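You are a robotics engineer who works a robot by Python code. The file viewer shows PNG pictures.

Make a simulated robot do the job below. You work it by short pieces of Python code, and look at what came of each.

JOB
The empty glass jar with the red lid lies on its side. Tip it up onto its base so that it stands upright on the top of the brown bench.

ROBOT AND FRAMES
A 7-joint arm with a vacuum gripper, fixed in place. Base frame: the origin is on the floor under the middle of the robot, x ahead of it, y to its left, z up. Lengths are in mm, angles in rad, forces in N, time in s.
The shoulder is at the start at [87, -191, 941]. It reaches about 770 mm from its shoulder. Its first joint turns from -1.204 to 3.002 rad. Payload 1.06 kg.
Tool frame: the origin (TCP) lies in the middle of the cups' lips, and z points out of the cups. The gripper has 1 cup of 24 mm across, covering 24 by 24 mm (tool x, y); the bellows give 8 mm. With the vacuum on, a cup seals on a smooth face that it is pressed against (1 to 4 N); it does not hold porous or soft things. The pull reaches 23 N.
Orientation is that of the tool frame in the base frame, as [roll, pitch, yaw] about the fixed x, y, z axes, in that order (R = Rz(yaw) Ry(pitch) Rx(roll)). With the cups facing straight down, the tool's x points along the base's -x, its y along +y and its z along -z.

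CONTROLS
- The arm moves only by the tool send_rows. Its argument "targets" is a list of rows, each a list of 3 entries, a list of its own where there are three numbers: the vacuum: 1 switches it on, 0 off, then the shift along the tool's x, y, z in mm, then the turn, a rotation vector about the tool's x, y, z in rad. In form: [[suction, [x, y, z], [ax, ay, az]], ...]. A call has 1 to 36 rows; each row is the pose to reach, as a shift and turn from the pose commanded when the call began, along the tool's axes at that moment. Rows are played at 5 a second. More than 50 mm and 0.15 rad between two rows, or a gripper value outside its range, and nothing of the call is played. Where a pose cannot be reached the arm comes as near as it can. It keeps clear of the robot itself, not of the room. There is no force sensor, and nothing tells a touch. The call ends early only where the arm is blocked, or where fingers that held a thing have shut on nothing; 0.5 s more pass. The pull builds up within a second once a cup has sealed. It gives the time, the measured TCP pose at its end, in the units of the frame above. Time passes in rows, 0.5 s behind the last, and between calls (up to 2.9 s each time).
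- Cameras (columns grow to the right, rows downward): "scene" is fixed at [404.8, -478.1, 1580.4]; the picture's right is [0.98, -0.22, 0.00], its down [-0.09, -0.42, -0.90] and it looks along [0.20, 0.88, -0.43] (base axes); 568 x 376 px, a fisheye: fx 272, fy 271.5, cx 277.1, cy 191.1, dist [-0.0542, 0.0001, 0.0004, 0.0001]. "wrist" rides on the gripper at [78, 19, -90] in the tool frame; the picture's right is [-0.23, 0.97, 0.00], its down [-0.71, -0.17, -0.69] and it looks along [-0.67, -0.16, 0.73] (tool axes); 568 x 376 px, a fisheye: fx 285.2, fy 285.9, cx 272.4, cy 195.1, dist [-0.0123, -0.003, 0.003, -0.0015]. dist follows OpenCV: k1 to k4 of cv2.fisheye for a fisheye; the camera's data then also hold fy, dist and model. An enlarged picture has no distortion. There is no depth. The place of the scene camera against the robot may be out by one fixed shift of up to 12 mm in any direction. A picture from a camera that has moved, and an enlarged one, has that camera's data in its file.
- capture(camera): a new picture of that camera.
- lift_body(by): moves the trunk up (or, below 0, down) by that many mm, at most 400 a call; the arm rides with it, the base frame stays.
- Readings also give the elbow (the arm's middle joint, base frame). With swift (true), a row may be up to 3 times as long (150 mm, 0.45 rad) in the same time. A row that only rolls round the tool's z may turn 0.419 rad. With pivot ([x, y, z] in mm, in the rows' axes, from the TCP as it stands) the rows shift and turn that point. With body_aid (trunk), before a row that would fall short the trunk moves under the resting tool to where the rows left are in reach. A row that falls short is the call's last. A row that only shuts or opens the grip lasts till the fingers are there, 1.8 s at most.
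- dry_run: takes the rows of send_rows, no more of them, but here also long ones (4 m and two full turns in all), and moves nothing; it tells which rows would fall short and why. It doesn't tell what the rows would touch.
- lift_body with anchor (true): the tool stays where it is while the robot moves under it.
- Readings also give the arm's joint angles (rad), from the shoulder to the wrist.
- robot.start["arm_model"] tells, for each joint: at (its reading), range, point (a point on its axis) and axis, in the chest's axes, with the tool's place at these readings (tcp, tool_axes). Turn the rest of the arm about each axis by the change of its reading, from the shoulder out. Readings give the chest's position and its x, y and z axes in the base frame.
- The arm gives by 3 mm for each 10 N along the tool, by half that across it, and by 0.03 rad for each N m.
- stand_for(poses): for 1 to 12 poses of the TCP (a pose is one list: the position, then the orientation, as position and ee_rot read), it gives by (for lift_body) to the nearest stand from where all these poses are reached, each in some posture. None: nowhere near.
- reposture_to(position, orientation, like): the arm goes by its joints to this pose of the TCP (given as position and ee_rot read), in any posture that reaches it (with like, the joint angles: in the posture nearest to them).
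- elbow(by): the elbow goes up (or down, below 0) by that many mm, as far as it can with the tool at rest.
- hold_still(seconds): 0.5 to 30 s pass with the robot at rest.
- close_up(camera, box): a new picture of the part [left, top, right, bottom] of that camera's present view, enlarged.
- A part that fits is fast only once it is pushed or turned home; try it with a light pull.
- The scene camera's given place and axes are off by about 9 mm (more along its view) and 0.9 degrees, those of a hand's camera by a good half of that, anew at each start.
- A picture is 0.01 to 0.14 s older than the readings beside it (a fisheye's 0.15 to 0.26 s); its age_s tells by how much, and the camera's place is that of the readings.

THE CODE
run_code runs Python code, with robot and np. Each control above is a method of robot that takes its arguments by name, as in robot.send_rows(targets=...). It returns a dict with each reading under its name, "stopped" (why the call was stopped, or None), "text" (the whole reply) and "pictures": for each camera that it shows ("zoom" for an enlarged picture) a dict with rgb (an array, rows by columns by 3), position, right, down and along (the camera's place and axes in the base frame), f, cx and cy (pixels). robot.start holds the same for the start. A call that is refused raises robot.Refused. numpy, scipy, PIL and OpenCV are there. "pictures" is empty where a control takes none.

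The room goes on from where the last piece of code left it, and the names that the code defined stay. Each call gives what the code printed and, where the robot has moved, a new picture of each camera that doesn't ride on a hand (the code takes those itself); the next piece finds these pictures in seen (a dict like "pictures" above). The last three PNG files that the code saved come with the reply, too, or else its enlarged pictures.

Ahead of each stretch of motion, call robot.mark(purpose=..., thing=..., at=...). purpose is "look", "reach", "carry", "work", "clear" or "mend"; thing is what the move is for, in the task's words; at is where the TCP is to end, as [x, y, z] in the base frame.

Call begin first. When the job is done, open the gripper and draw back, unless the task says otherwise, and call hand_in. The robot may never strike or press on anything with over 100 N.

Request:
begin()

```text
The code runs in /workdir/runs/start0.
time: 0.0
position: [293.5, -276.7, 1102.5]
ee_rot: [3.141, 0.0, 3.142]
joint angles: [0.761, 2.281, 0.501, 1.634, -0.728, 2.011, -2.731]
elbow: [87.1, -409.2, 1145.9]
trunk travel left (down, up): [-230.0, 262.0]
chest position: [71.9, -1.0, 953.7]
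chest axes: [[0.8016, 0.0002, -0.5978], [-0.0002, 1.0, 0.0], [0.5978, 0.0001, 0.8016]]
at 0 s; pictures: scene
```

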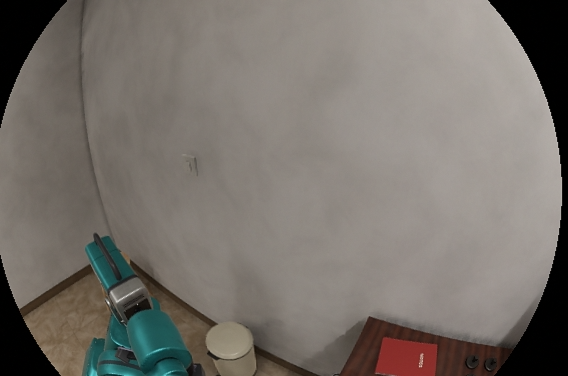

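```python
from PIL import Image
import json
print({k:v for k,v in robot.start.items() if k!='pictures'})
def save(p,name,s=2):
    im=Image.fromarray(p['rgb']); im=im.resize((im.width*s,im.height*s),Image.LANCZOS); im.save(name)
w=robot.capture(camera='wrist'); print(w['text'])
W0=w['pictures']['wrist']; print({k:v for k,v in W0.items() if k!='rgb'})
S0=robot.start['pictures']['scene']; print({k:v for k,v in S0.items() if k!='rgb'})
save(W0,'w0.png'); save(S0,'s0.png')
```

```text
{'stopped': None, 'text': 'time: 0.0\nposition: [293.5, -276.7, 1102.5]\nee_rot: [3.141, 0.0, 3.142]\njoint angles: [0.761, 2.281, 0.501, 1.634, -0.728, 2.011, -2.731]\nelbow: [87.1, -409.2, 1145.9]\ntrunk travel left (down, up): [-230.0, 262.0]\nchest position: [71.9, -1.0, 953.7]\nchest axes: [[0.8016, 0.0002, -0.5978], [-0.0002, 1.0, 0.0], [0.5978, 0.0001, 0.8016]]', 'time': 0.0, 'position': [293.5, -276.7, 1102.5], 'ee_rot': [3.141, 0.0, 3.142], 'joint angles': [0.761, 2.281, 0.501, 1.634, -0.728, 2.011, -2.731], 'elbow': [87.1, -409.2, 1145.9], 'trunk travel left (down, up)': [-230.0, 262.0], 'chest position': [71.9, -1.0, 953.7], 'chest axes': [[0.8016, 0.0002, -0.5978], [-0.0002, 1.0, 0.0], [0.5978, 0.0001, 0.8016]], 'arm_model': {'at': [0.76131, 2.28115, 0.50161, 1.63433, -0.7278, 2.00992, -2.73127], 'range': [[-1.15192, 2.96706], [-0.40143, 2.56563], [-2.56563, 2.56563], [0.03491, 2.51327], [-2.86234, 2.86234], [-2.00713, 2.00713], [-3.00197, 3.00197]], 'point': [[20.0, -124.4, 0.0], [20.0, -191.4, 0.0], [-20.7, -260.0, 42.7], [-104.7, -411.1, 167.3], [-80.3, -400.1, 257.0], [-21.4, -277.3, 401.3], [11.5, -277.3, 357.3]], 'axis': [[0.0, -1.0, 0.0], [-0.7239, 0.0, -0.6899], [-0.4499, -0.7582, 0.472], [-0.8067, 0.5718, 0.1495], [0.411, 0.361, 0.8371], [-0.3198, 0.917, -0.2384], [0.5979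, 0.0001, -0.8016]], 'slides': [False, False, False, False, False, False, False], 'tcp': [88.0, -277.3, 254.7], 'tool_axes': [[-0.8016, 0.0, -0.5979], [-0.0001, 1.0, 0.0001], [0.5979, 0.0001, -0.8016]]}}
taken
{'position': array([ 216.1, -258.9, 1193.1]), 'right': array([ 2.352e-01,  9.719e-01, -1.000e-04]), 'down': array([ 0.7086, -0.1714,  0.6845]), 'along': array([ 0.6652, -0.1612, -0.7291]), 'f': 285.2, 'cx': 272.4, 'cy': 195.1, 'fy': 285.9, 'dist': array([-0.0123, -0.003 ,  0.003 , -0.0015]), 'model': 'fisheye', 'age_s': 0.251}
{'position': array([ 404.8, -478.1, 1580.4]), 'right': array([ 0.9761, -0.2172,  0.    ]), 'down': array([-0.0932, -0.4187, -0.9033]), 'along': array([ 0.1962,  0.8818, -0.429 ]), 'f': 272.0, 'cx': 277.1, 'cy': 191.1, 'fy': 271.5, 'dist': array([-0.0542,  0.0001,  0.0004,  0.0001]), 'model': 'fisheye', 'age_s': 0.225}
at 0 s; pictures: w0.png, s0.png
```

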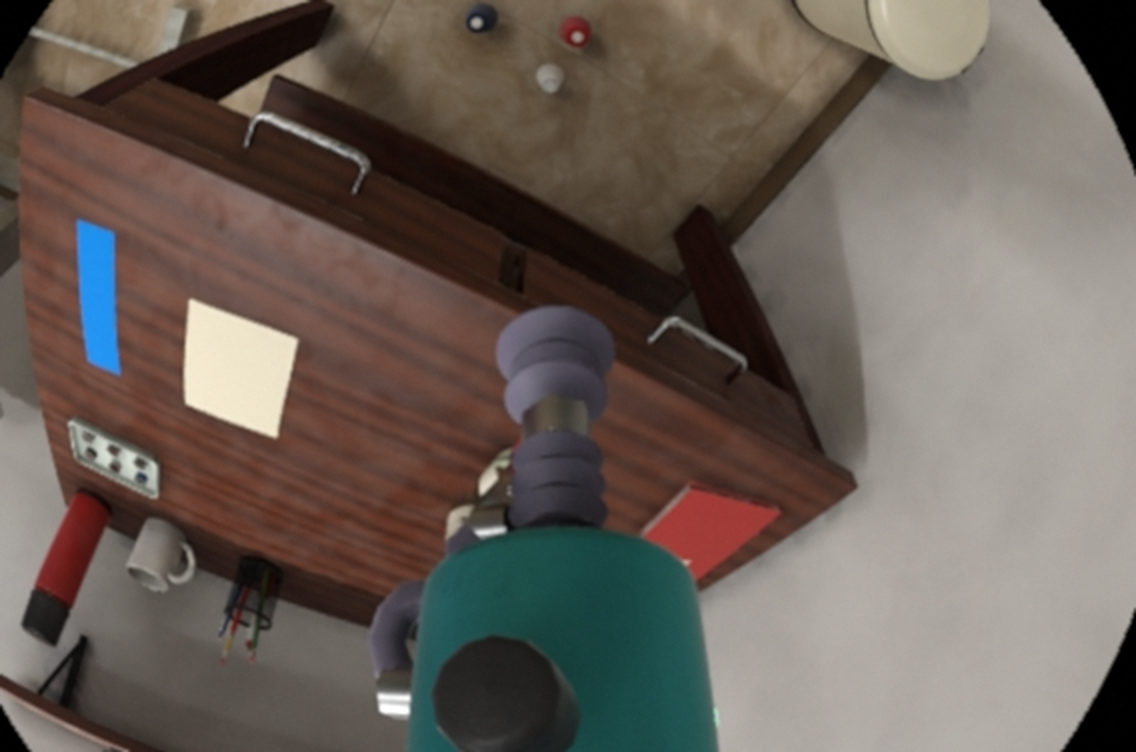

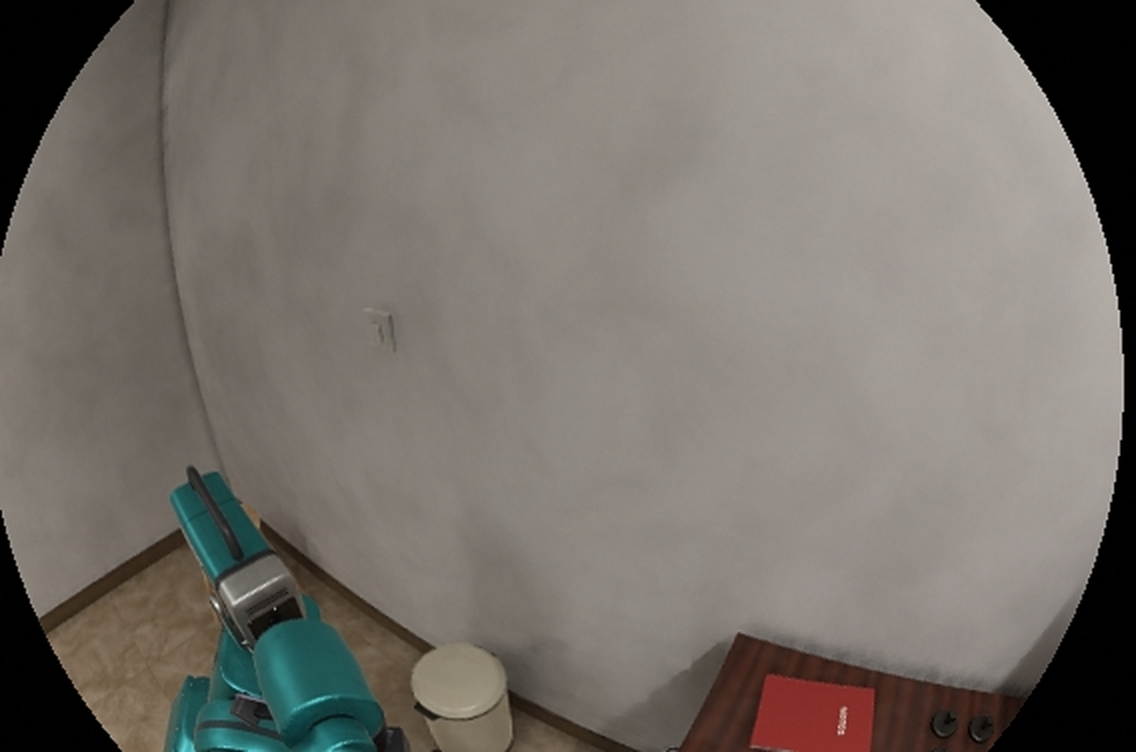

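```python
import cv2
from scipy.spatial.transform import Rotation as Rot
np.set_printoptions(precision=3,suppress=True)
def ray(p,u,v):
    if p.get('model')=='fisheye':
        K=np.array([[p['f'],0,p['cx']],[0,p.get('fy',p['f']),p['cy']],[0,0,1]])
        xd=(u-p['cx'])/p['f']; yd=(v-p['cy'])/p.get('fy',p['f']); rd=np.hypot(xd,yd); th=rd; k=p['dist']
        for i in range(30): th=rd/(1+k[0]*th**2+k[1]*th**4+k[2]*th**6+k[3]*th**8)
        d=np.array([xd/max(rd,1e-9)*np.sin(th),yd/max(rd,1e-9)*np.sin(th),np.cos(th)])
    else:
        d=np.array([(u-p['cx'])/p['f'],(v-p['cy'])/p.get('fy',p['f']),1.])
    d=d[0]*np.array(p['right'])+d[1]*np.array(p['down'])+d[2]*np.array(p['along'])
    return np.array(p['position'],float),d/np.linalg.norm(d)
def proj(p,X):
    X=np.atleast_2d(X)-np.array(p['position'])
    x=X@np.array(p['right']);y=X@np.array(p['down']);z=X@np.array(p['along'])
    if p.get('model')=='fisheye':
        r=np.hypot(x,y);th=np.arctan2(r,z);k=p['dist'];rd=th*(1+k[0]*th**2+k[1]*th**4+k[2]*th**6+k[3]*th**8)
        return np.stack([p['cx']+p['f']*rd*x/r,p['cy']+p['fy']*rd*y/r],1)
    return np.stack([p['cx']+p['f']*x/z,p['cy']+p.get('fy',p['f'])*y/z],1)
def onz(p,u,v,z):
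    o,d=ray(p,u,v); return o+d*(z-o[2])/d[2]
def tri(rs):
    A=np.zeros((3,3));b=np.zeros(3)
    for o,d in rs:
        M=np.eye(3)-np.outer(d,d);A+=M;b+=M@o
    X=np.linalg.solve(A,b)
    return X,[float(np.linalg.norm(np.cross(X-o,d))) for o,d in rs]
print('corner',tri([ray(W0,857/2,486/2),ray(S0,738/2,632/2)]))
print('book',tri([ray(W0,780/2,511/2),ray(S0,768/2,675/2)]))
print('book2',tri([ray(W0,692/2,486/2),ray(S0,752/2,746/2)]))
z=robot.close_up(camera='wrist',box=[200,200,320,280]); Z0=z['pictures']['zoom']; print({k:v for k,v in Z0.items() if k!='rgb'},Z0['rgb'].shape)
save(Z0,'z0.png',1)
z=robot.close_up(camera='scene',box=[330,260,510,376]); Z0s=z['pictures']['zoom']
save(Z0s,'z0s.png',1)
```

```text
corner (array([867.633,  25.14 , 781.437]), [2.9357990939830563, 2.9357990939829346])
book (array([868.407, -94.558, 792.977]), [1.3589095783477243, 1.3589095783478267])
book2 (array([ 781.483, -214.201,  786.846]), [0.920938053167563, 0.9209380531675532])
{'position': array([ 216.1, -258.9, 1193.1]), 'right': array([ 0.235,  0.972, -0.   ]), 'down': array([ 0.709, -0.171,  0.684]), 'along': array([ 0.665, -0.161, -0.729]), 'f': 1285.5, 'cx': 344.4, 'cy': 71.1, 'age_s': 0.251} (568, 568, 3)
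at 0 s; pictures: z0.png, z0s.png
```

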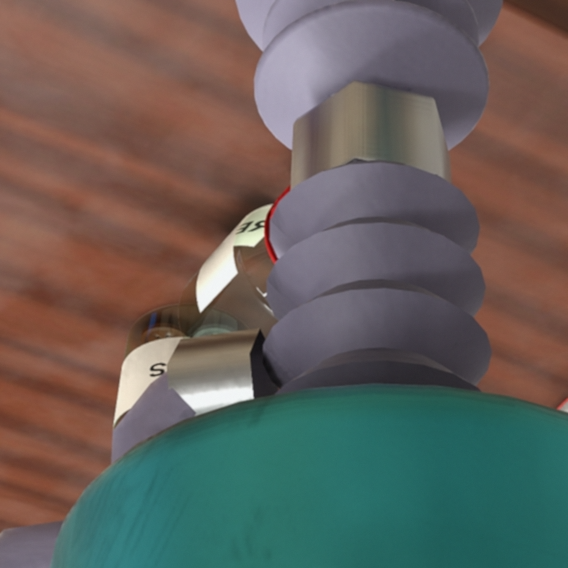

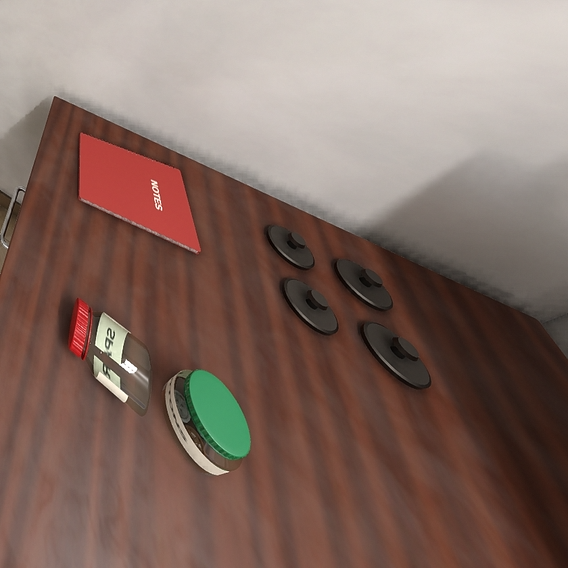

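```python
print({k:v for k,v in Z0s.items() if k!='rgb'})
print('corner',tri([ray(W0,857/2,486/2),ray(Z0s,54,96)]))
print('book',tri([ray(W0,780/2,511/2),ray(Z0s,80,132)]))
print('book2',tri([ray(W0,692/2,486/2),ray(Z0s,79,199)]))
def crop(p,box,name,s=6):
    im=Image.fromarray(p['rgb']).crop(box); im=im.resize((im.width*s,im.height*s),Image.BICUBIC); im.save(name)
crop(Z0s,(50,280,270,490),'c.png',5)
for n,(u,v,z) in dict(lid=(77,328,815),bot=(143,380,815),green=(218,414,870),g2=(195,425,783)).items(): print(n,onz(Z0s,u,v,z))
for u,v in [(25,97),(857,486),(300,210),(66,500),(380,625)]: print(onz(W0,u/2,v/2,782))
```

```text
{'position': array([ 404.8, -478.1, 1580.4]), 'right': array([ 0.976, -0.217,  0.   ]), 'down': array([-0.093, -0.419, -0.903]), 'along': array([ 0.196,  0.882, -0.429]), 'f': 292.5, 'cx': -59.5, 'cy': -59.5, 'age_s': 0.225}
corner (array([865.176,  23.558, 782.692]), [2.334687851372181, 2.3346878513721543])
book (array([865.798, -93.749, 795.482]), [3.068492973669948, 3.068492973670098])
book2 (array([ 775.419, -214.484,  791.325]), [0.687187973881724, 0.6871879738816995])
lid [ 653.507 -371.812  815.   ]
bot [ 718.423 -434.262  815.   ]
green [ 769.668 -478.872  870.   ]
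g2 [ 773.884 -478.399  783.   ]
[ 115.331 -731.498  782.   ]
[864.464  21.212 782.   ]
[ 345.414 -498.565  782.   ]
[  651.714 -1256.149   782.   ]
[1105.742 -793.368  782.   ]
at 0 s; pictures: c.png
```

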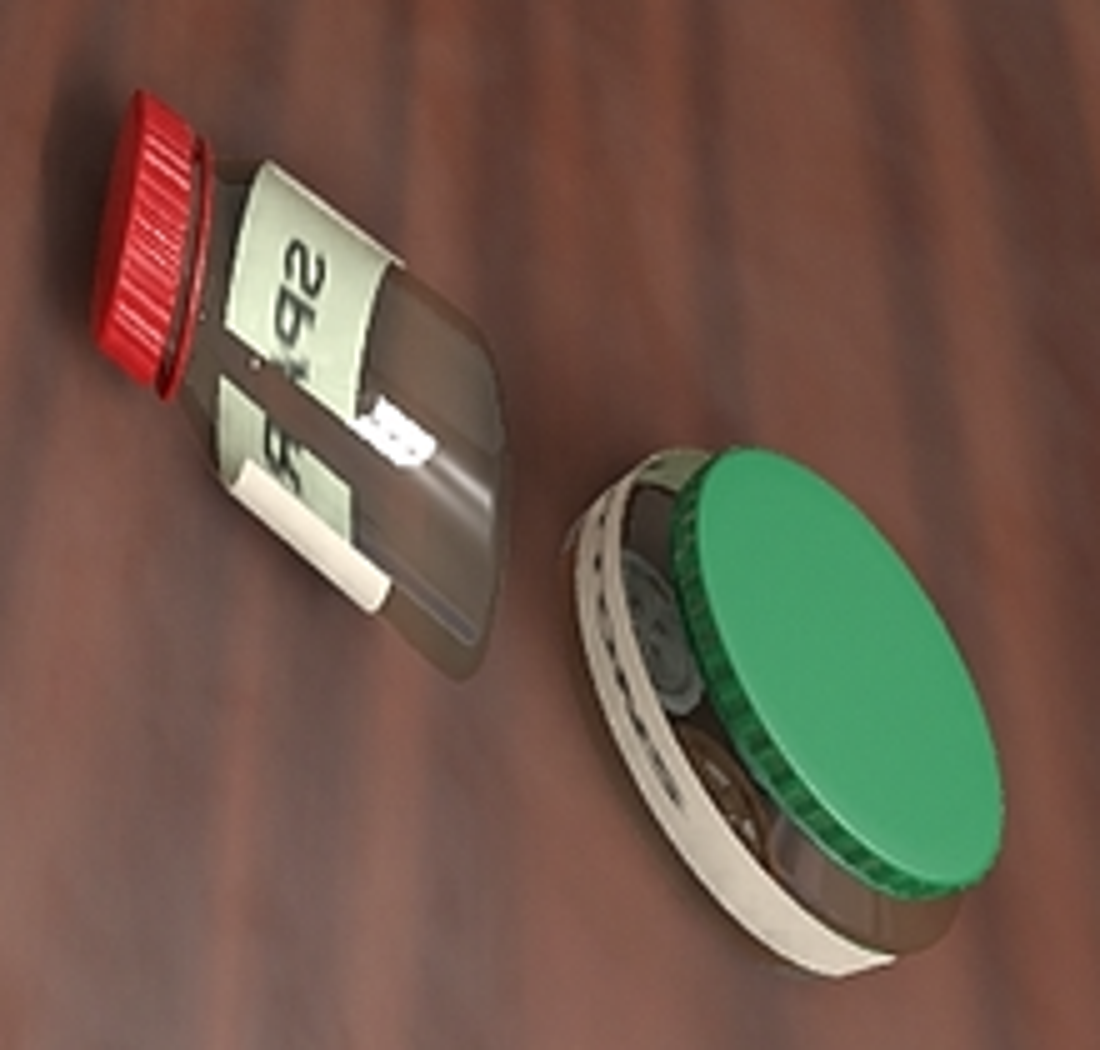

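```python
def ortho(p,z,x0,x1,y0,y1,s,name,grid=20):
    xs=np.arange(x0,x1,1/s); ys=np.arange(y1,y0,-1/s)
    X,Y=np.meshgrid(xs,ys); P=np.stack([X.ravel(),Y.ravel(),np.full(X.size,z)],1)
    uv=proj(p,P).astype(np.float32)
    im=cv2.remap(np.ascontiguousarray(p['rgb']),uv[:,0].reshape(X.shape),uv[:,1].reshape(X.shape),cv2.INTER_CUBIC)
    for x in range(int(np.ceil(x0/grid)*grid),x1,grid):
        cv2.putText(im,str(x),(int((x-x0)*s)-12,12),0,0.4,(255,255,0),1)
        for y in range(int(np.ceil(y0/grid)*grid),y1,grid):
            cv2.circle(im,(int((x-x0)*s),int((y1-y)*s)),1,(0,255,255),-1)
    for y in range(int(np.ceil(y0/grid)*grid),y1,grid): cv2.putText(im,str(y),(0,int((y1-y)*s)+4),0,0.4,(255,255,0),1)
    Image.fromarray(im).save(name)
ortho(Z0s,815,600,840,-540,-320,4,'o.png')
ortho(W0,782,100,1100,-1000,100,0.9,'o2.png',100)
P0=np.array(robot.start['position']);R0=Rot.from_euler('xyz',robot.start['ee_rot']).as_matrix()
def toolaxis(p,u,v,P=P0,R=R0):
    o,d=ray(p,u,v);o=R.T@(o-P);d=R.T@d
    t=-(o[:2]@d[:2])/(d[:2]@d[:2]);q=o+t*d
    return q,np.hypot(q[0],q[1])
for n,u,v in [('tealL',424,585),('tealR',694,580),('tealL2',409,748),('tealR2',718,748),('cupL',497,352),('cupR',614,352),('hose',371,640),('hosefit',378,705),('bellL',510,500),('bellR',606,500)]:
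    print(n,toolaxis(W0,u/2,v/2))
z=robot.close_up(camera='scene',box=[70,220,226,376]); save(z['pictures']['zoom'],'z1.png',1)
```

```text
tealL (array([  8.695, -17.082, -52.469]), np.float64(19.16806714071915))
tealR (array([  1.073,  21.666, -52.752]), np.float64(21.69242247589092))
tealL2 (array([  8.4  , -16.738, -77.229]), np.float64(18.72709393153982))
tealR2 (array([  1.11 ,  21.773, -78.135]), np.float64(21.801270424741464))
cupL (array([  4.108, -10.578,   4.403]), np.float64(11.347774460602865))
cupR (array([-0.689, 14.055,  3.063]), np.float64(14.072305469700314))
hose (array([ 13.385, -21.663, -63.298]), np.float64(25.46472150263967))
hosefit (array([ 11.691, -20.179, -72.167]), np.float64(23.320836905932534))
bellL (array([  2.105,  -6.499, -33.722]), np.float64(6.831632880395219))
bellR (array([ -1.017,   9.441, -34.292]), np.float64(9.495174785151228))
at 0 s; pictures: o.png, o2.png, z1.png
```

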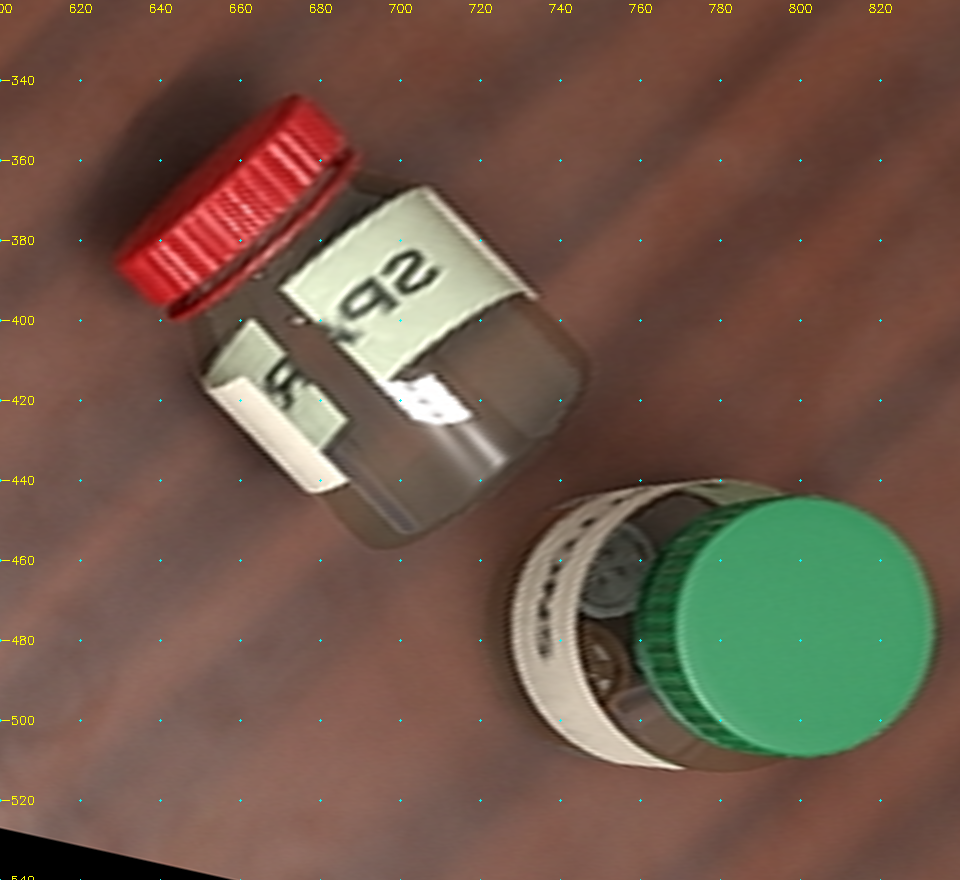

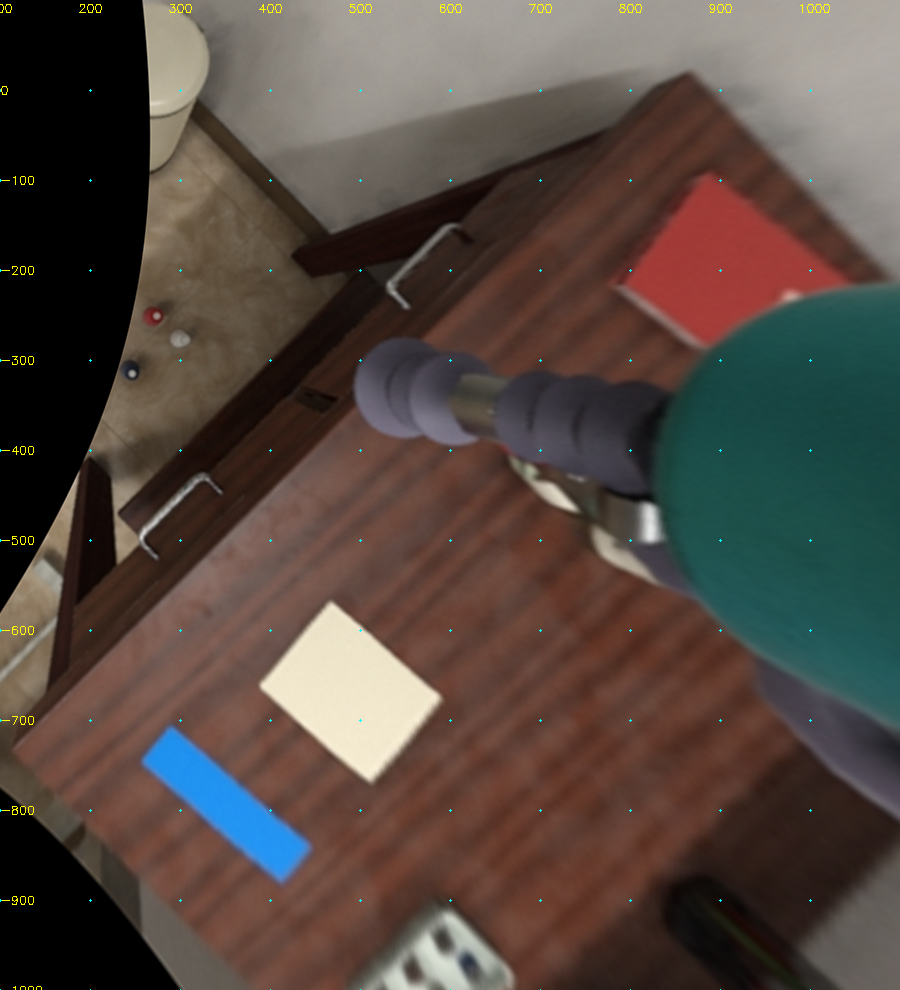

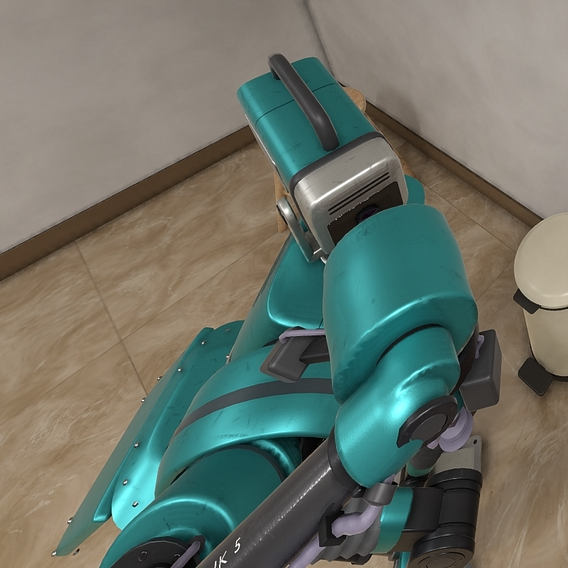

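```python
AM=robot.start['arm_model']
def fk(q,st=robot.start):
    C=np.array(st['chest position']);A=np.array(st['chest axes']).T
    T=np.eye(4);pts=[];axs=[]
    for i in range(7):
        p=np.array(AM['point'][i]);a=np.array(AM['axis'][i]);a=a/np.linalg.norm(a)
        pts.append(C+A@(T[:3,:3]@p+T[:3,3])); axs.append(A@T[:3,:3]@a)
        Ri=Rot.from_rotvec(a*(q[i]-AM['at'][i])).as_matrix();Ti=np.eye(4);Ti[:3,:3]=Ri;Ti[:3,3]=p-Ri@p
        T=T@Ti
    P=C+A@(T[:3,:3]@np.array(AM['tcp'])+T[:3,3]);R=A@T[:3,:3]@np.array(AM['tool_axes']).T
    return P,R,np.array(pts),np.array(axs)
P,R,pts,axs=fk(AM['at']);print(P,R,pts,axs)
print(proj(S0,np.vstack([pts,P])))
z=robot.close_up(camera='scene',box=[110,296,220,376]); Z1=z['pictures']['zoom']
im=cv2.resize(Z1['rgb'],None,fx=2,fy=2,interpolation=cv2.INTER_CUBIC)
for d in [0,50,100,128,183]:
    u,v=proj(Z1,P-R[:,2]*d)[0]*2; cv2.circle(im,(int(u),int(v)),3,(255,0,0),-1);cv2.putText(im,str(d),(int(u)+4,int(v)),0,0.5,(255,255,0),1)
u,v=proj(Z1,W0['position'])[0]*2; cv2.circle(im,(int(u),int(v)),3,(255,0,255),-1)
Image.fromarray(im).save('z1.png')
```

```text
[ 294.756 -278.257 1105.261] [[-1. -0.  0.]
 [-0.  1.  0.]
 [-0.  0. -1.]] [[  87.957 -125.396  941.744]
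 [  87.97  -192.396  941.744]
 [  80.885 -261.    1000.303]
 [  88.067 -412.104 1150.397]
 [ 161.246 -401.09  1207.715]
 [ 294.698 -278.264 1288.175]
 [ 294.768 -278.262 1233.237]] [[ 0.    -1.     0.   ]
 [-0.993 -0.    -0.12 ]
 [-0.078 -0.758  0.647]
 [-0.557  0.572  0.602]
 [ 0.83   0.361  0.425]
 [-0.399  0.917  0.   ]
 [ 0.     0.    -1.   ]]
[[133.516 361.486]
 [131.881 381.136]
 [118.026 393.568]
 [ 80.83  427.47 ]
 [ 97.073 422.096]
 [159.725 339.075]
 [171.729 358.604]
 [192.929 389.29 ]]
at 0 s; pictures: z1.png
```

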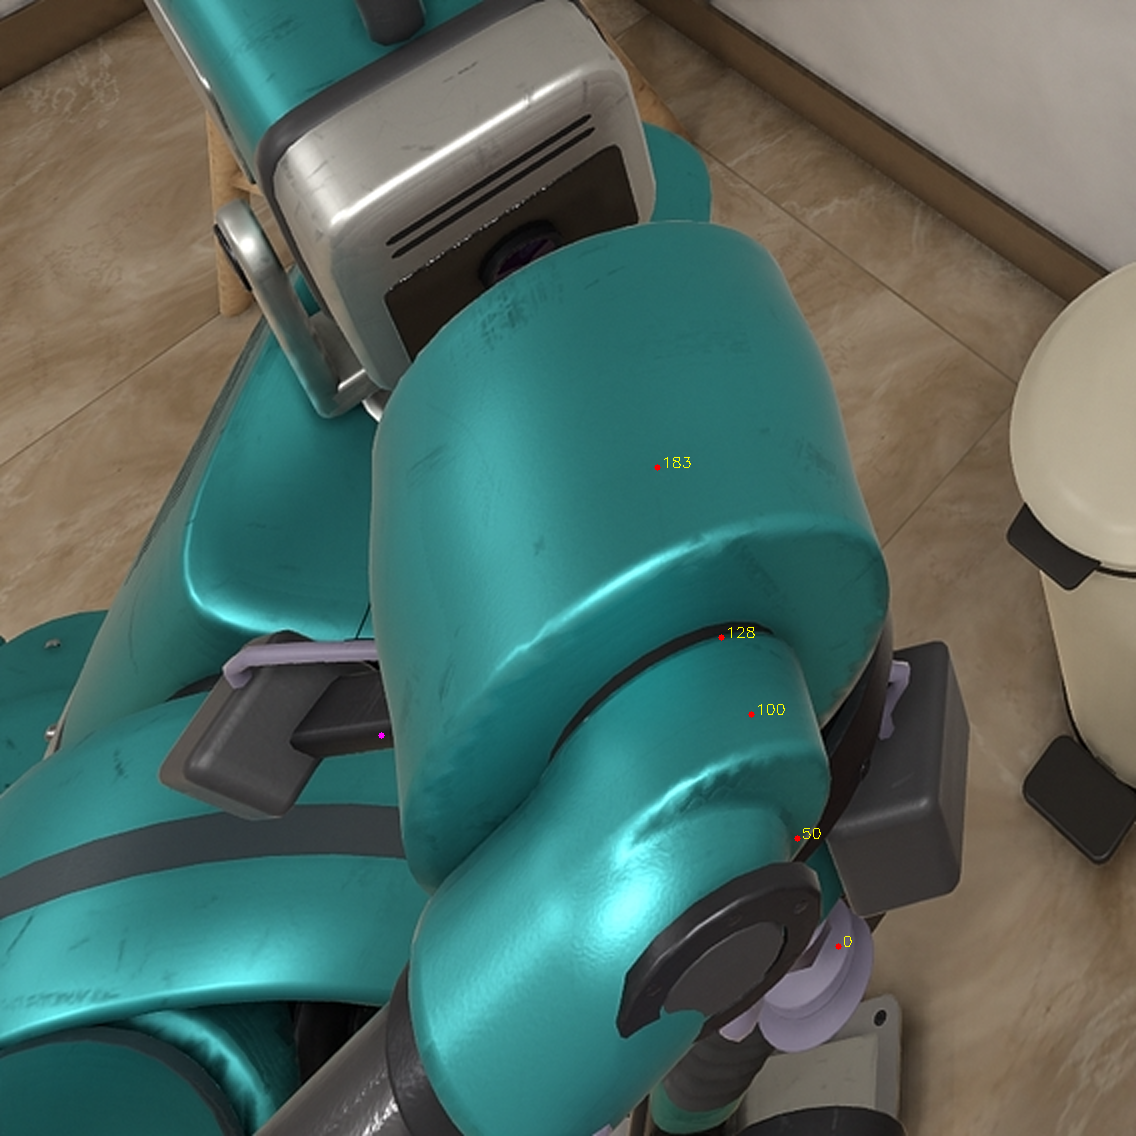

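```python
def Rtool(z,x):
    z=np.array(z,float);z/=np.linalg.norm(z);x=np.array(x,float);x-=z*(x@z);x/=np.linalg.norm(x)
    return np.stack([x,np.cross(z,x),z],1)
def pose(P,R): return [float(v) for v in list(P)+list(Rot.from_matrix(R).as_euler('xyz'))]
a=np.array([-0.69,0.72,0]);a/=np.linalg.norm(a)
Pg=np.array([690,-405,854.])
for xdir in [a,np.array([0.72,0.69,0])]:
    Rg=Rtool([0,0,-1],xdir)
    for ps in [[pose(Pg,Rg)],[pose(Pg,Rg),pose(Pg+[0,0,60],Rg)]]:
        try: print(robot.stand_for(poses=ps)['text'])
        except robot.Refused as e: print('ref',e)
```

```text
by: None
by: None
by: None
by: None
at 0 s; pictures: scene
```

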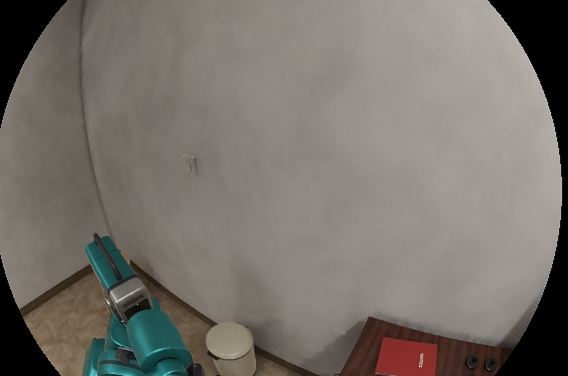

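```python
def sf(ps):
    try: return robot.stand_for(poses=ps)['text']
    except robot.Refused as e: return 'ref '+str(e)
b=np.array([0.72,0.69,0]);b/=np.linalg.norm(b); up=np.array([0,0,1.])
for r in [0,30,60,90,120,150]:
    d=np.array([602,-213,0.]);d/=np.linalg.norm(d)
    print('vert back',r,sf([pose(Pg-r*d,Rtool([0,0,-1],a))]))
Cc=np.array([686,-402,818.])
for lean in [5,10,15,20,25,30,40]:
    t=np.radians(lean);zt=-up*np.cos(t)+b*np.sin(t)
    print('lean',lean,sf([pose(Cc-36*zt,Rtool(zt,a))]))
print('lid',sf([pose([653,-368,820],Rtool(-a,up))]),sf([pose([653,-368,820],Rtool(-a,b))]),sf([pose([653,-368,820],Rtool(-a,-b))]))
def rel(P,R,Pc,Rc,s=0):
    return [s,[float(v) for v in Rc.T@(np.array(P)-Pc)],[float(v) for v in Rot.from_matrix(Rc.T@R).as_rotvec()]]
print(robot.dry_run(targets=[rel(Pg,Rtool([0,0,-1],a),P0,R0)])['text'])
```

```text
vert back 0 by: None
vert back 30 by: None
vert back 60 by: None
vert back 90 by: 0.0
vert back 120 by: 0.0
vert back 150 by: 0.0
lean 5 by: None
lean 10 by: None
lean 15 by: None
lean 20 by: None
lean 25 by: None
lean 30 by: None
lean 40 by: None
solution.py:74: UserWarning: Gimbal lock detected. Setting third angle to zero since it is not possible to uniquely determine all angles.
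lid by: 0.0 by: 0.0 by: 0.0
would fall short: row 1 (row 1: joint 2 at its end (1 is at the shoulder); short by 101.0 mm and 0.157 rad; no clear posture reaches the last pose from here; with body_aid the robot looks for a place from which the rows are in reach)
at 0 s; pictures: scene
```

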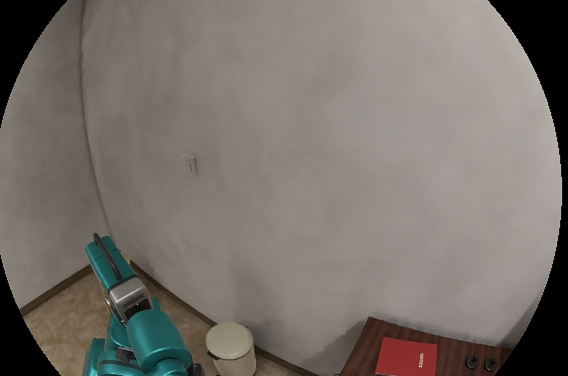

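```python
import warnings; warnings.filterwarnings('ignore')
from scipy.optimize import least_squares
LO=np.array(AM['range'])[:,0];HI=np.array(AM['range'])[:,1]
def ik(P,R,q0,st=robot.start,w=0.5):
    def f(q):
        p,r,_,_=fk(q,st)
        return np.r_[p-P,200*Rot.from_matrix(R.T@r).as_rotvec(),w*(q-q0)]
    s=least_squares(f,np.clip(q0,LO+1e-3,HI-1e-3),bounds=(LO,HI));return s.x,np.linalg.norm(s.fun[:6])
def Rgr(a,pitch,camel):
    # tool pointing along -a, nose down by pitch; camel = camera angle round the axis, 0 = +b side, 90 = above, 180 = -b side
    b=np.cross(a,up);b/=np.linalg.norm(b)
    t=np.radians(pitch);z=-a*np.cos(t)-up*np.sin(t);u=-a*np.sin(t)+up*np.cos(t)
    c=np.radians(camel);cd=b*np.cos(c)+u*np.sin(c)
    return Rtool(z,cd)@Rot.from_rotvec([0,0,-np.arctan2(19,78)]).as_matrix()
print(np.cross(a,up))
L=np.array([653,-368,823.])
for cam0 in [238,-122]: print(Rot.from_matrix(R0.T@Rgr(a,90,cam0)).magnitude())
def bez(Ps,s):
    Ps=[np.array(p,float) for p in Ps]
    while len(Ps)>1: Ps=[(1-s)*p+s*q for p,q in zip(Ps[:-1],Ps[1:])]
    return Ps[0]
F=np.array([560,-430,875.])
for cam0,cam1 in [(238,150),(-122,30)]:
    q=np.array(AM['at']);print('cam',cam1);rows=[]
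    for s in np.linspace(0,1,13)[1:]:
        P=bez([P0,L+170*a+[0,0,40],L],s);R=Rgr(a,90+(4-90)*s,cam0+(cam1-cam0)*s)
        q,e=ik(P,R,q);print(round(s,2),P,q,round(e,1),fk(q)[2][3]);rows.append(rel(P,R,P0,R0))
    for s in np.linspace(0,1,7)[1:]:
        P=bez([L,(L+F)/2+[0,0,40],F],s);R=Rgr(a,4+86*s,cam1)
        q,e=ik(P,R,q);print(' up',round(s,2),P,q,round(e,1),fk(q)[2][3]);rows.append(rel(P,R,P0,R0))
    print(robot.dry_run(targets=rows)['text'])
```

```text
[ 0.722  0.692 -0.   ]
0.009655300514766004
0.009655300514766235
cam 150
0.08 [ 332.95  -272.531 1063.969] [ 0.681  2.274  0.521  1.739 -0.861  1.839 -2.81 ] 0.0 [ 104.514 -413.184 1148.594]
0.17 [ 370.674 -270.503 1028.208] [ 0.588  2.291  0.535  1.804 -0.997  1.686 -2.89 ] 0.0 [ 123.71  -409.444 1150.12 ]
0.25 [ 406.672 -270.617  995.219] [ 0.49   2.326  0.54   1.848 -1.137  1.544 -2.951] 0.0 [ 145.024 -401.924 1153.049]
0.33 [ 440.945 -272.872  965.   ] [ 0.389  2.376  0.538  1.87  -1.282  1.418 -2.991] 0.0 [ 168.489 -390.72  1156.199]
0.42 [ 473.492 -277.268  937.552] [ 0.237  2.383  0.619  1.871 -1.485  1.386 -3.002] 0.0 [ 200.014 -387.853 1144.348]
0.5 [ 504.313 -283.806  912.875] [ 0.208  2.544  0.472  1.861 -1.571  1.196 -3.002] 1.2 [ 218.839 -351.424 1163.979]
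0.58 [ 533.409 -292.485  890.969] [ 0.075  2.566  0.516  1.829 -1.771  1.208 -3.002] 0.6 [ 248.718 -344.797 1148.477]
0.67 [ 560.778 -303.305  871.833] [-0.064  2.566  0.574  1.8   -1.995  1.265 -3.002] 4.0 [ 275.697 -343.593 1125.324]
0.75 [ 586.422 -316.267  855.469] [-0.186  2.566  0.602  1.774 -2.216  1.316 -3.002] 11.3 [ 296.652 -343.032 1101.632]
0.83 [ 610.341 -331.37   841.875] [-0.288  2.566  0.596  1.741 -2.427  1.35  -3.002] 21.7 [ 311.824 -343.156 1079.453]
0.92 [ 632.533 -348.614  831.052] [-0.375  2.566  0.565  1.693 -2.623  1.366 -3.002] 33.8 [ 322.829 -343.774 1058.912]
1.0 [ 653. -368.  823.] [-0.454  2.566  0.522  1.621 -2.803  1.37  -3.002] 46.8 [ 331.174 -344.654 1039.065]
 up 0.17 [ 637.5   -378.333  842.778] [-0.248  2.566  0.379  1.703 -2.603  1.137 -3.002] 55.0 [ 305.639 -347.753 1084.178]
 up 0.33 [ 622.    -388.667  858.111] [-0.079  2.566  0.233  1.755 -2.469  0.885 -3.002] 72.5 [ 278.094 -351.101 1116.298]
 up 0.5 [ 606.5 -399.   869. ] [ 0.05   2.566  0.087  1.783 -2.391  0.625 -3.002] 95.9 [ 253.348 -354.58  1137.067]
 up 0.67 [ 591.    -409.333  875.444] [ 0.139  2.566 -0.062  1.783 -2.363  0.338 -3.002] 122.1 [ 234.248 -358.174 1148.928]
 up 0.83 [ 575.5   -419.667  877.444] [-0.009  2.566 -0.196  1.233 -2.862 -0.828 -2.336] 125.7 [ 261.6   -361.362 1123.699]
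 up 1.0 [ 560. -430.  875.] [-0.661  2.566 -0.093  0.035 -2.862 -1.868 -2.036] 97.9 [ 338.049 -358.894  980.996]
would fall short: row 6, 7, 8, 9, 10, 11, 12, 13, 14, 15, 16, 17, 18 (row 6: joint 7 at its end (1 is at the shoulder); short by 31.0 mm and 0.14 rad; another posture of the arm reaches the last pose; with body_aid the robot looks for a place from which the rows are in reach)
cam 30
0.08 [ 332.95  -272.531 1063.969] [ 0.724  2.314  0.447  1.744 -0.83   1.803 -2.496] 0.0 [  96.11  -406.206 1156.282]
0.17 [ 370.674 -270.503 1028.208] [ 0.663  2.368  0.402  1.813 -0.931  1.607 -2.25 ] 0.0 [ 109.5   -395.138 1165.885]
0.25 [ 406.672 -270.617  995.219] [ 0.586  2.439  0.364  1.859 -1.035  1.419 -1.972] 0.0 [ 127.789 -379.594 1176.643]
0.33 [ 440.945 -272.872  965.   ] [ 0.496  2.524  0.33   1.881 -1.147  1.246 -1.662] 0.0 [ 150.988 -359.526 1186.493]
0.42 [ 473.492 -277.268  937.552] [ 0.372  2.566  0.361  1.878 -1.323  1.161 -1.298] 0.0 [ 182.567 -348.194 1183.784]
0.5 [ 504.313 -283.806  912.875] [ 0.223  2.566  0.442  1.857 -1.547  1.167 -0.918] 0.0 [ 217.142 -346.388 1168.472]
0.58 [ 533.409 -292.485  890.969] [ 0.076  2.566  0.515  1.827 -1.768  1.207 -0.564] 0.0 [ 248.599 -344.812 1148.557]
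0.67 [ 560.778 -303.305  871.833] [-0.064  2.566  0.577  1.785 -1.976  1.262 -0.241] 0.0 [ 275.69  -343.548 1125.369]
0.75 [ 586.422 -316.267  855.469] [-0.195  2.566  0.625  1.731 -2.173  1.318  0.052] 0.0 [ 297.998 -342.581 1100.287]
0.83 [ 610.341 -331.37   841.875] [-0.317  2.566  0.663  1.663 -2.358  1.366  0.324] 0.0 [ 315.736 -341.846 1074.371]
0.92 [ 632.533 -348.614  831.052] [-0.431  2.566  0.694  1.58  -2.534  1.402  0.582] 0.0 [ 329.452 -341.255 1048.186]
1.0 [ 653. -368.  823.] [-0.541  2.566  0.725  1.479 -2.704  1.423  0.833] 0.0 [ 339.775 -340.698 1021.762]
 up 0.17 [ 637.5   -378.333  842.778] [-0.402  2.433  0.773  1.527 -2.461  1.28   0.6  ] 0.0 [ 307.493 -373.346 1046.001]
 up 0.33 [ 622.    -388.667  858.111] [-0.323  2.319  0.836  1.479 -2.175  1.207  0.3  ] 0.0 [ 280.29  -399.017 1051.856]
 up 0.5 [ 606.5 -399.   869. ] [-0.306  2.239  0.911  1.367 -1.892  1.233 -0.004] 0.0 [ 264.377 -415.073 1047.103]
 up 0.67 [ 591.    -409.333  875.444] [-0.332  2.204  0.979  1.209 -1.644  1.336 -0.261] 0.0 [ 260.468 -421.376 1039.812]
 up 0.83 [ 575.5   -419.667  877.444] [-0.389  2.21   1.029  1.01  -1.439  1.487 -0.474] 0.0 [ 266.817 -419.771 1031.847]
 up 1.0 [ 560. -430.  875.] [-0.477  2.253  1.063  0.76  -1.273  1.674 -0.664] 0.0 [ 282.705 -410.602 1020.916]
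every row is in reach
at 0 s; pictures: scene
```

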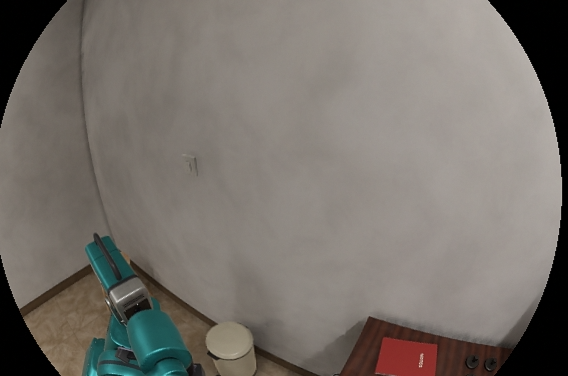

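```python
Pc=P0.copy();Rc=R0.copy()
def ease(n,r=0.25):
    t=(np.arange(n)+0.5)/n;v=np.minimum(1,np.minimum(t,1-t)/r+0.1);return np.cumsum(v)/v.sum()
def play(poses,suc,dry=False):
    global Pc,Rc,last
    if np.isscalar(suc): suc=[suc]*len(poses)
    rows=[rel(P,R,Pc,Rc,s) for (P,R),s in zip(poses,suc)]
    if dry: return robot.dry_run(targets=rows)['text']
    last=robot.send_rows(targets=rows);Pc,Rc=np.array(poses[-1][0],float),poses[-1][1]
    print(last['text']);print('cmd',Pc,'err',np.array(last['position'])-Pc,Rot.from_matrix(Rc.T@Rot.from_euler('xyz',last['ee_rot']).as_matrix()).as_rotvec())
    return last
print('handle',tri([ray(W0,672/2,318/2),ray(Z0s,3,241)]),tri([ray(W0,745/2,360/2),ray(Z0s,19,189)]))
path=[(bez([P0,L+170*a+[0,0,40],L],s),Rgr(a,90+(4-90)*s,-122+152*s)) for s in 0.64*ease(18,0.2)]
t=play(path,0,True);print(t)
if 'every row' in t:
    robot.mark(purpose='reach',thing='the red lid of the empty glass jar',at=[float(v) for v in L])
    play(path,0)
    W1=robot.capture(camera='wrist')['pictures']['wrist'];save(W1,'w1.png');st1=last
```

```text
handle (array([ 610.663, -207.684,  678.119]), [0.9857030386613145, 0.9857030386611256]) (array([ 690.287, -124.236,  681.282]), [2.194517364040989, 2.1945173640409594])
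every row is in reach
time: 4.1
position: [550.8, -299.5, 879.6]
ee_rot: [2.298, 0.535, 1.192]
joint angles: [-0.173, 2.393, 0.834, 1.808, -2.051, 1.445, -0.443]
elbow: [272.6, -379.1, 1090.2]
joints allow a turn about the tool's z of: [3.665, -2.618]
trunk travel left (down, up): [-230.0, 262.0]
chest position: [71.2, 0.4, 952.9]
chest axes: [[0.8021, 0.0, -0.5972], [0.0, 1.0, -0.0001], [0.5972, 0.0, 0.8021]]
cmd [ 552.208 -299.61   877.655] err [-1.408  0.11   1.945] [-0.002  0.    -0.001]
at 4 s; pictures: scene, w1.png
```

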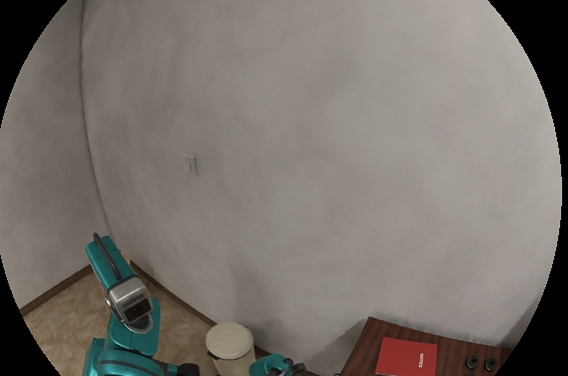

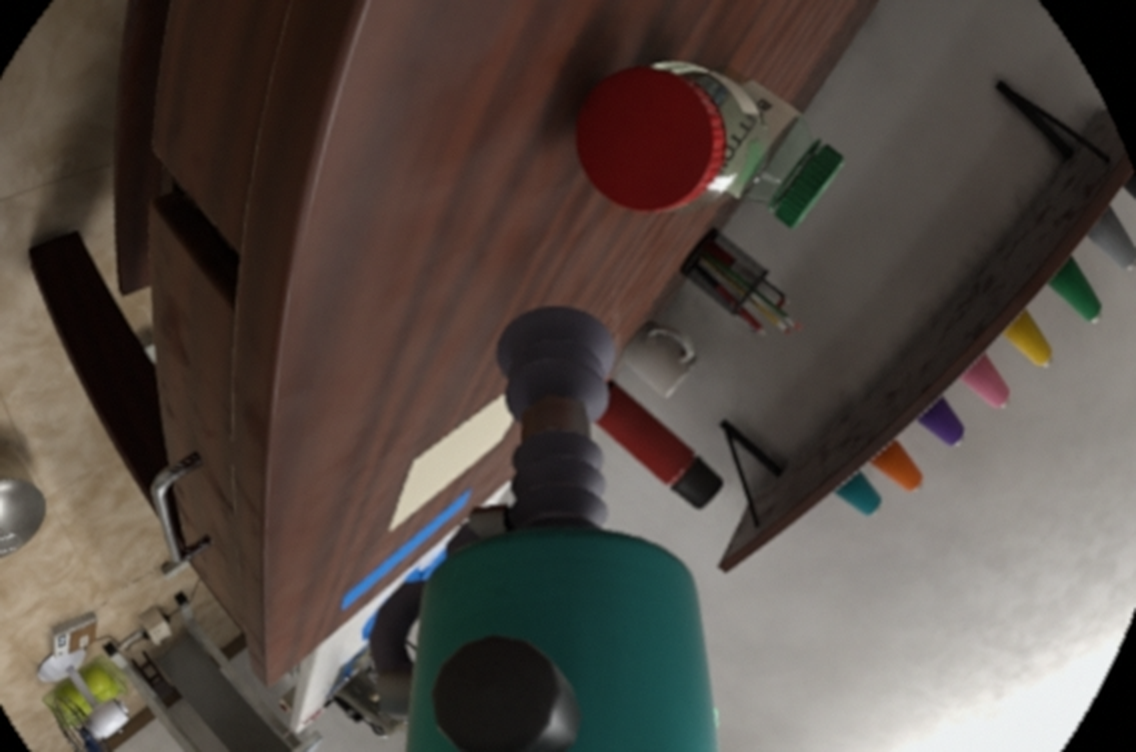

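```python
Z2=robot.close_up(camera='wrist',box=[280,10,400,130])['pictures']['zoom'];save(Z2,'z2.png',2)
Z3=robot.close_up(camera='scene',box=[240,266,350,376])['pictures']['zoom'];save(Z3,'z3.png',2)
Z4=robot.close_up(camera='wrist',box=[230,140,326,236])['pictures']['zoom'];save(Z4,'z4.png',2)
print(W1['position'])
print('lid',tri([ray(W1,645/2,140/2),ray(Z0s,73.5,324)]))
print('paper1',tri([ray(W1,413/2,459/2),ray(W0,299/2,339/2)]))
print('paper2',tri([ray(W1,390/2,531/2),ray(W0,190/2,298/2)]))
print('corner',tri([ray(W1,268/2,685/2),ray(W0,25/2,97/2)]))
```

```text
[ 539.6 -180.7  902.9]
lid (array([ 649.38 , -367.496,  831.151]), [4.251230814085831, 4.2512308140859565])
paper1 (array([ 469.339, -564.259,  790.024]), [5.100390422904671, 5.1003904229048205])
paper2 (array([ 390.593, -658.35 ,  789.895]), [5.969083353674462, 5.969083353674659])
corner (array([ 118.175, -735.02 ,  783.792]), [4.762788433614565, 4.762788433614729])
at 4 s; pictures: z2.png, z3.png, z4.png
```

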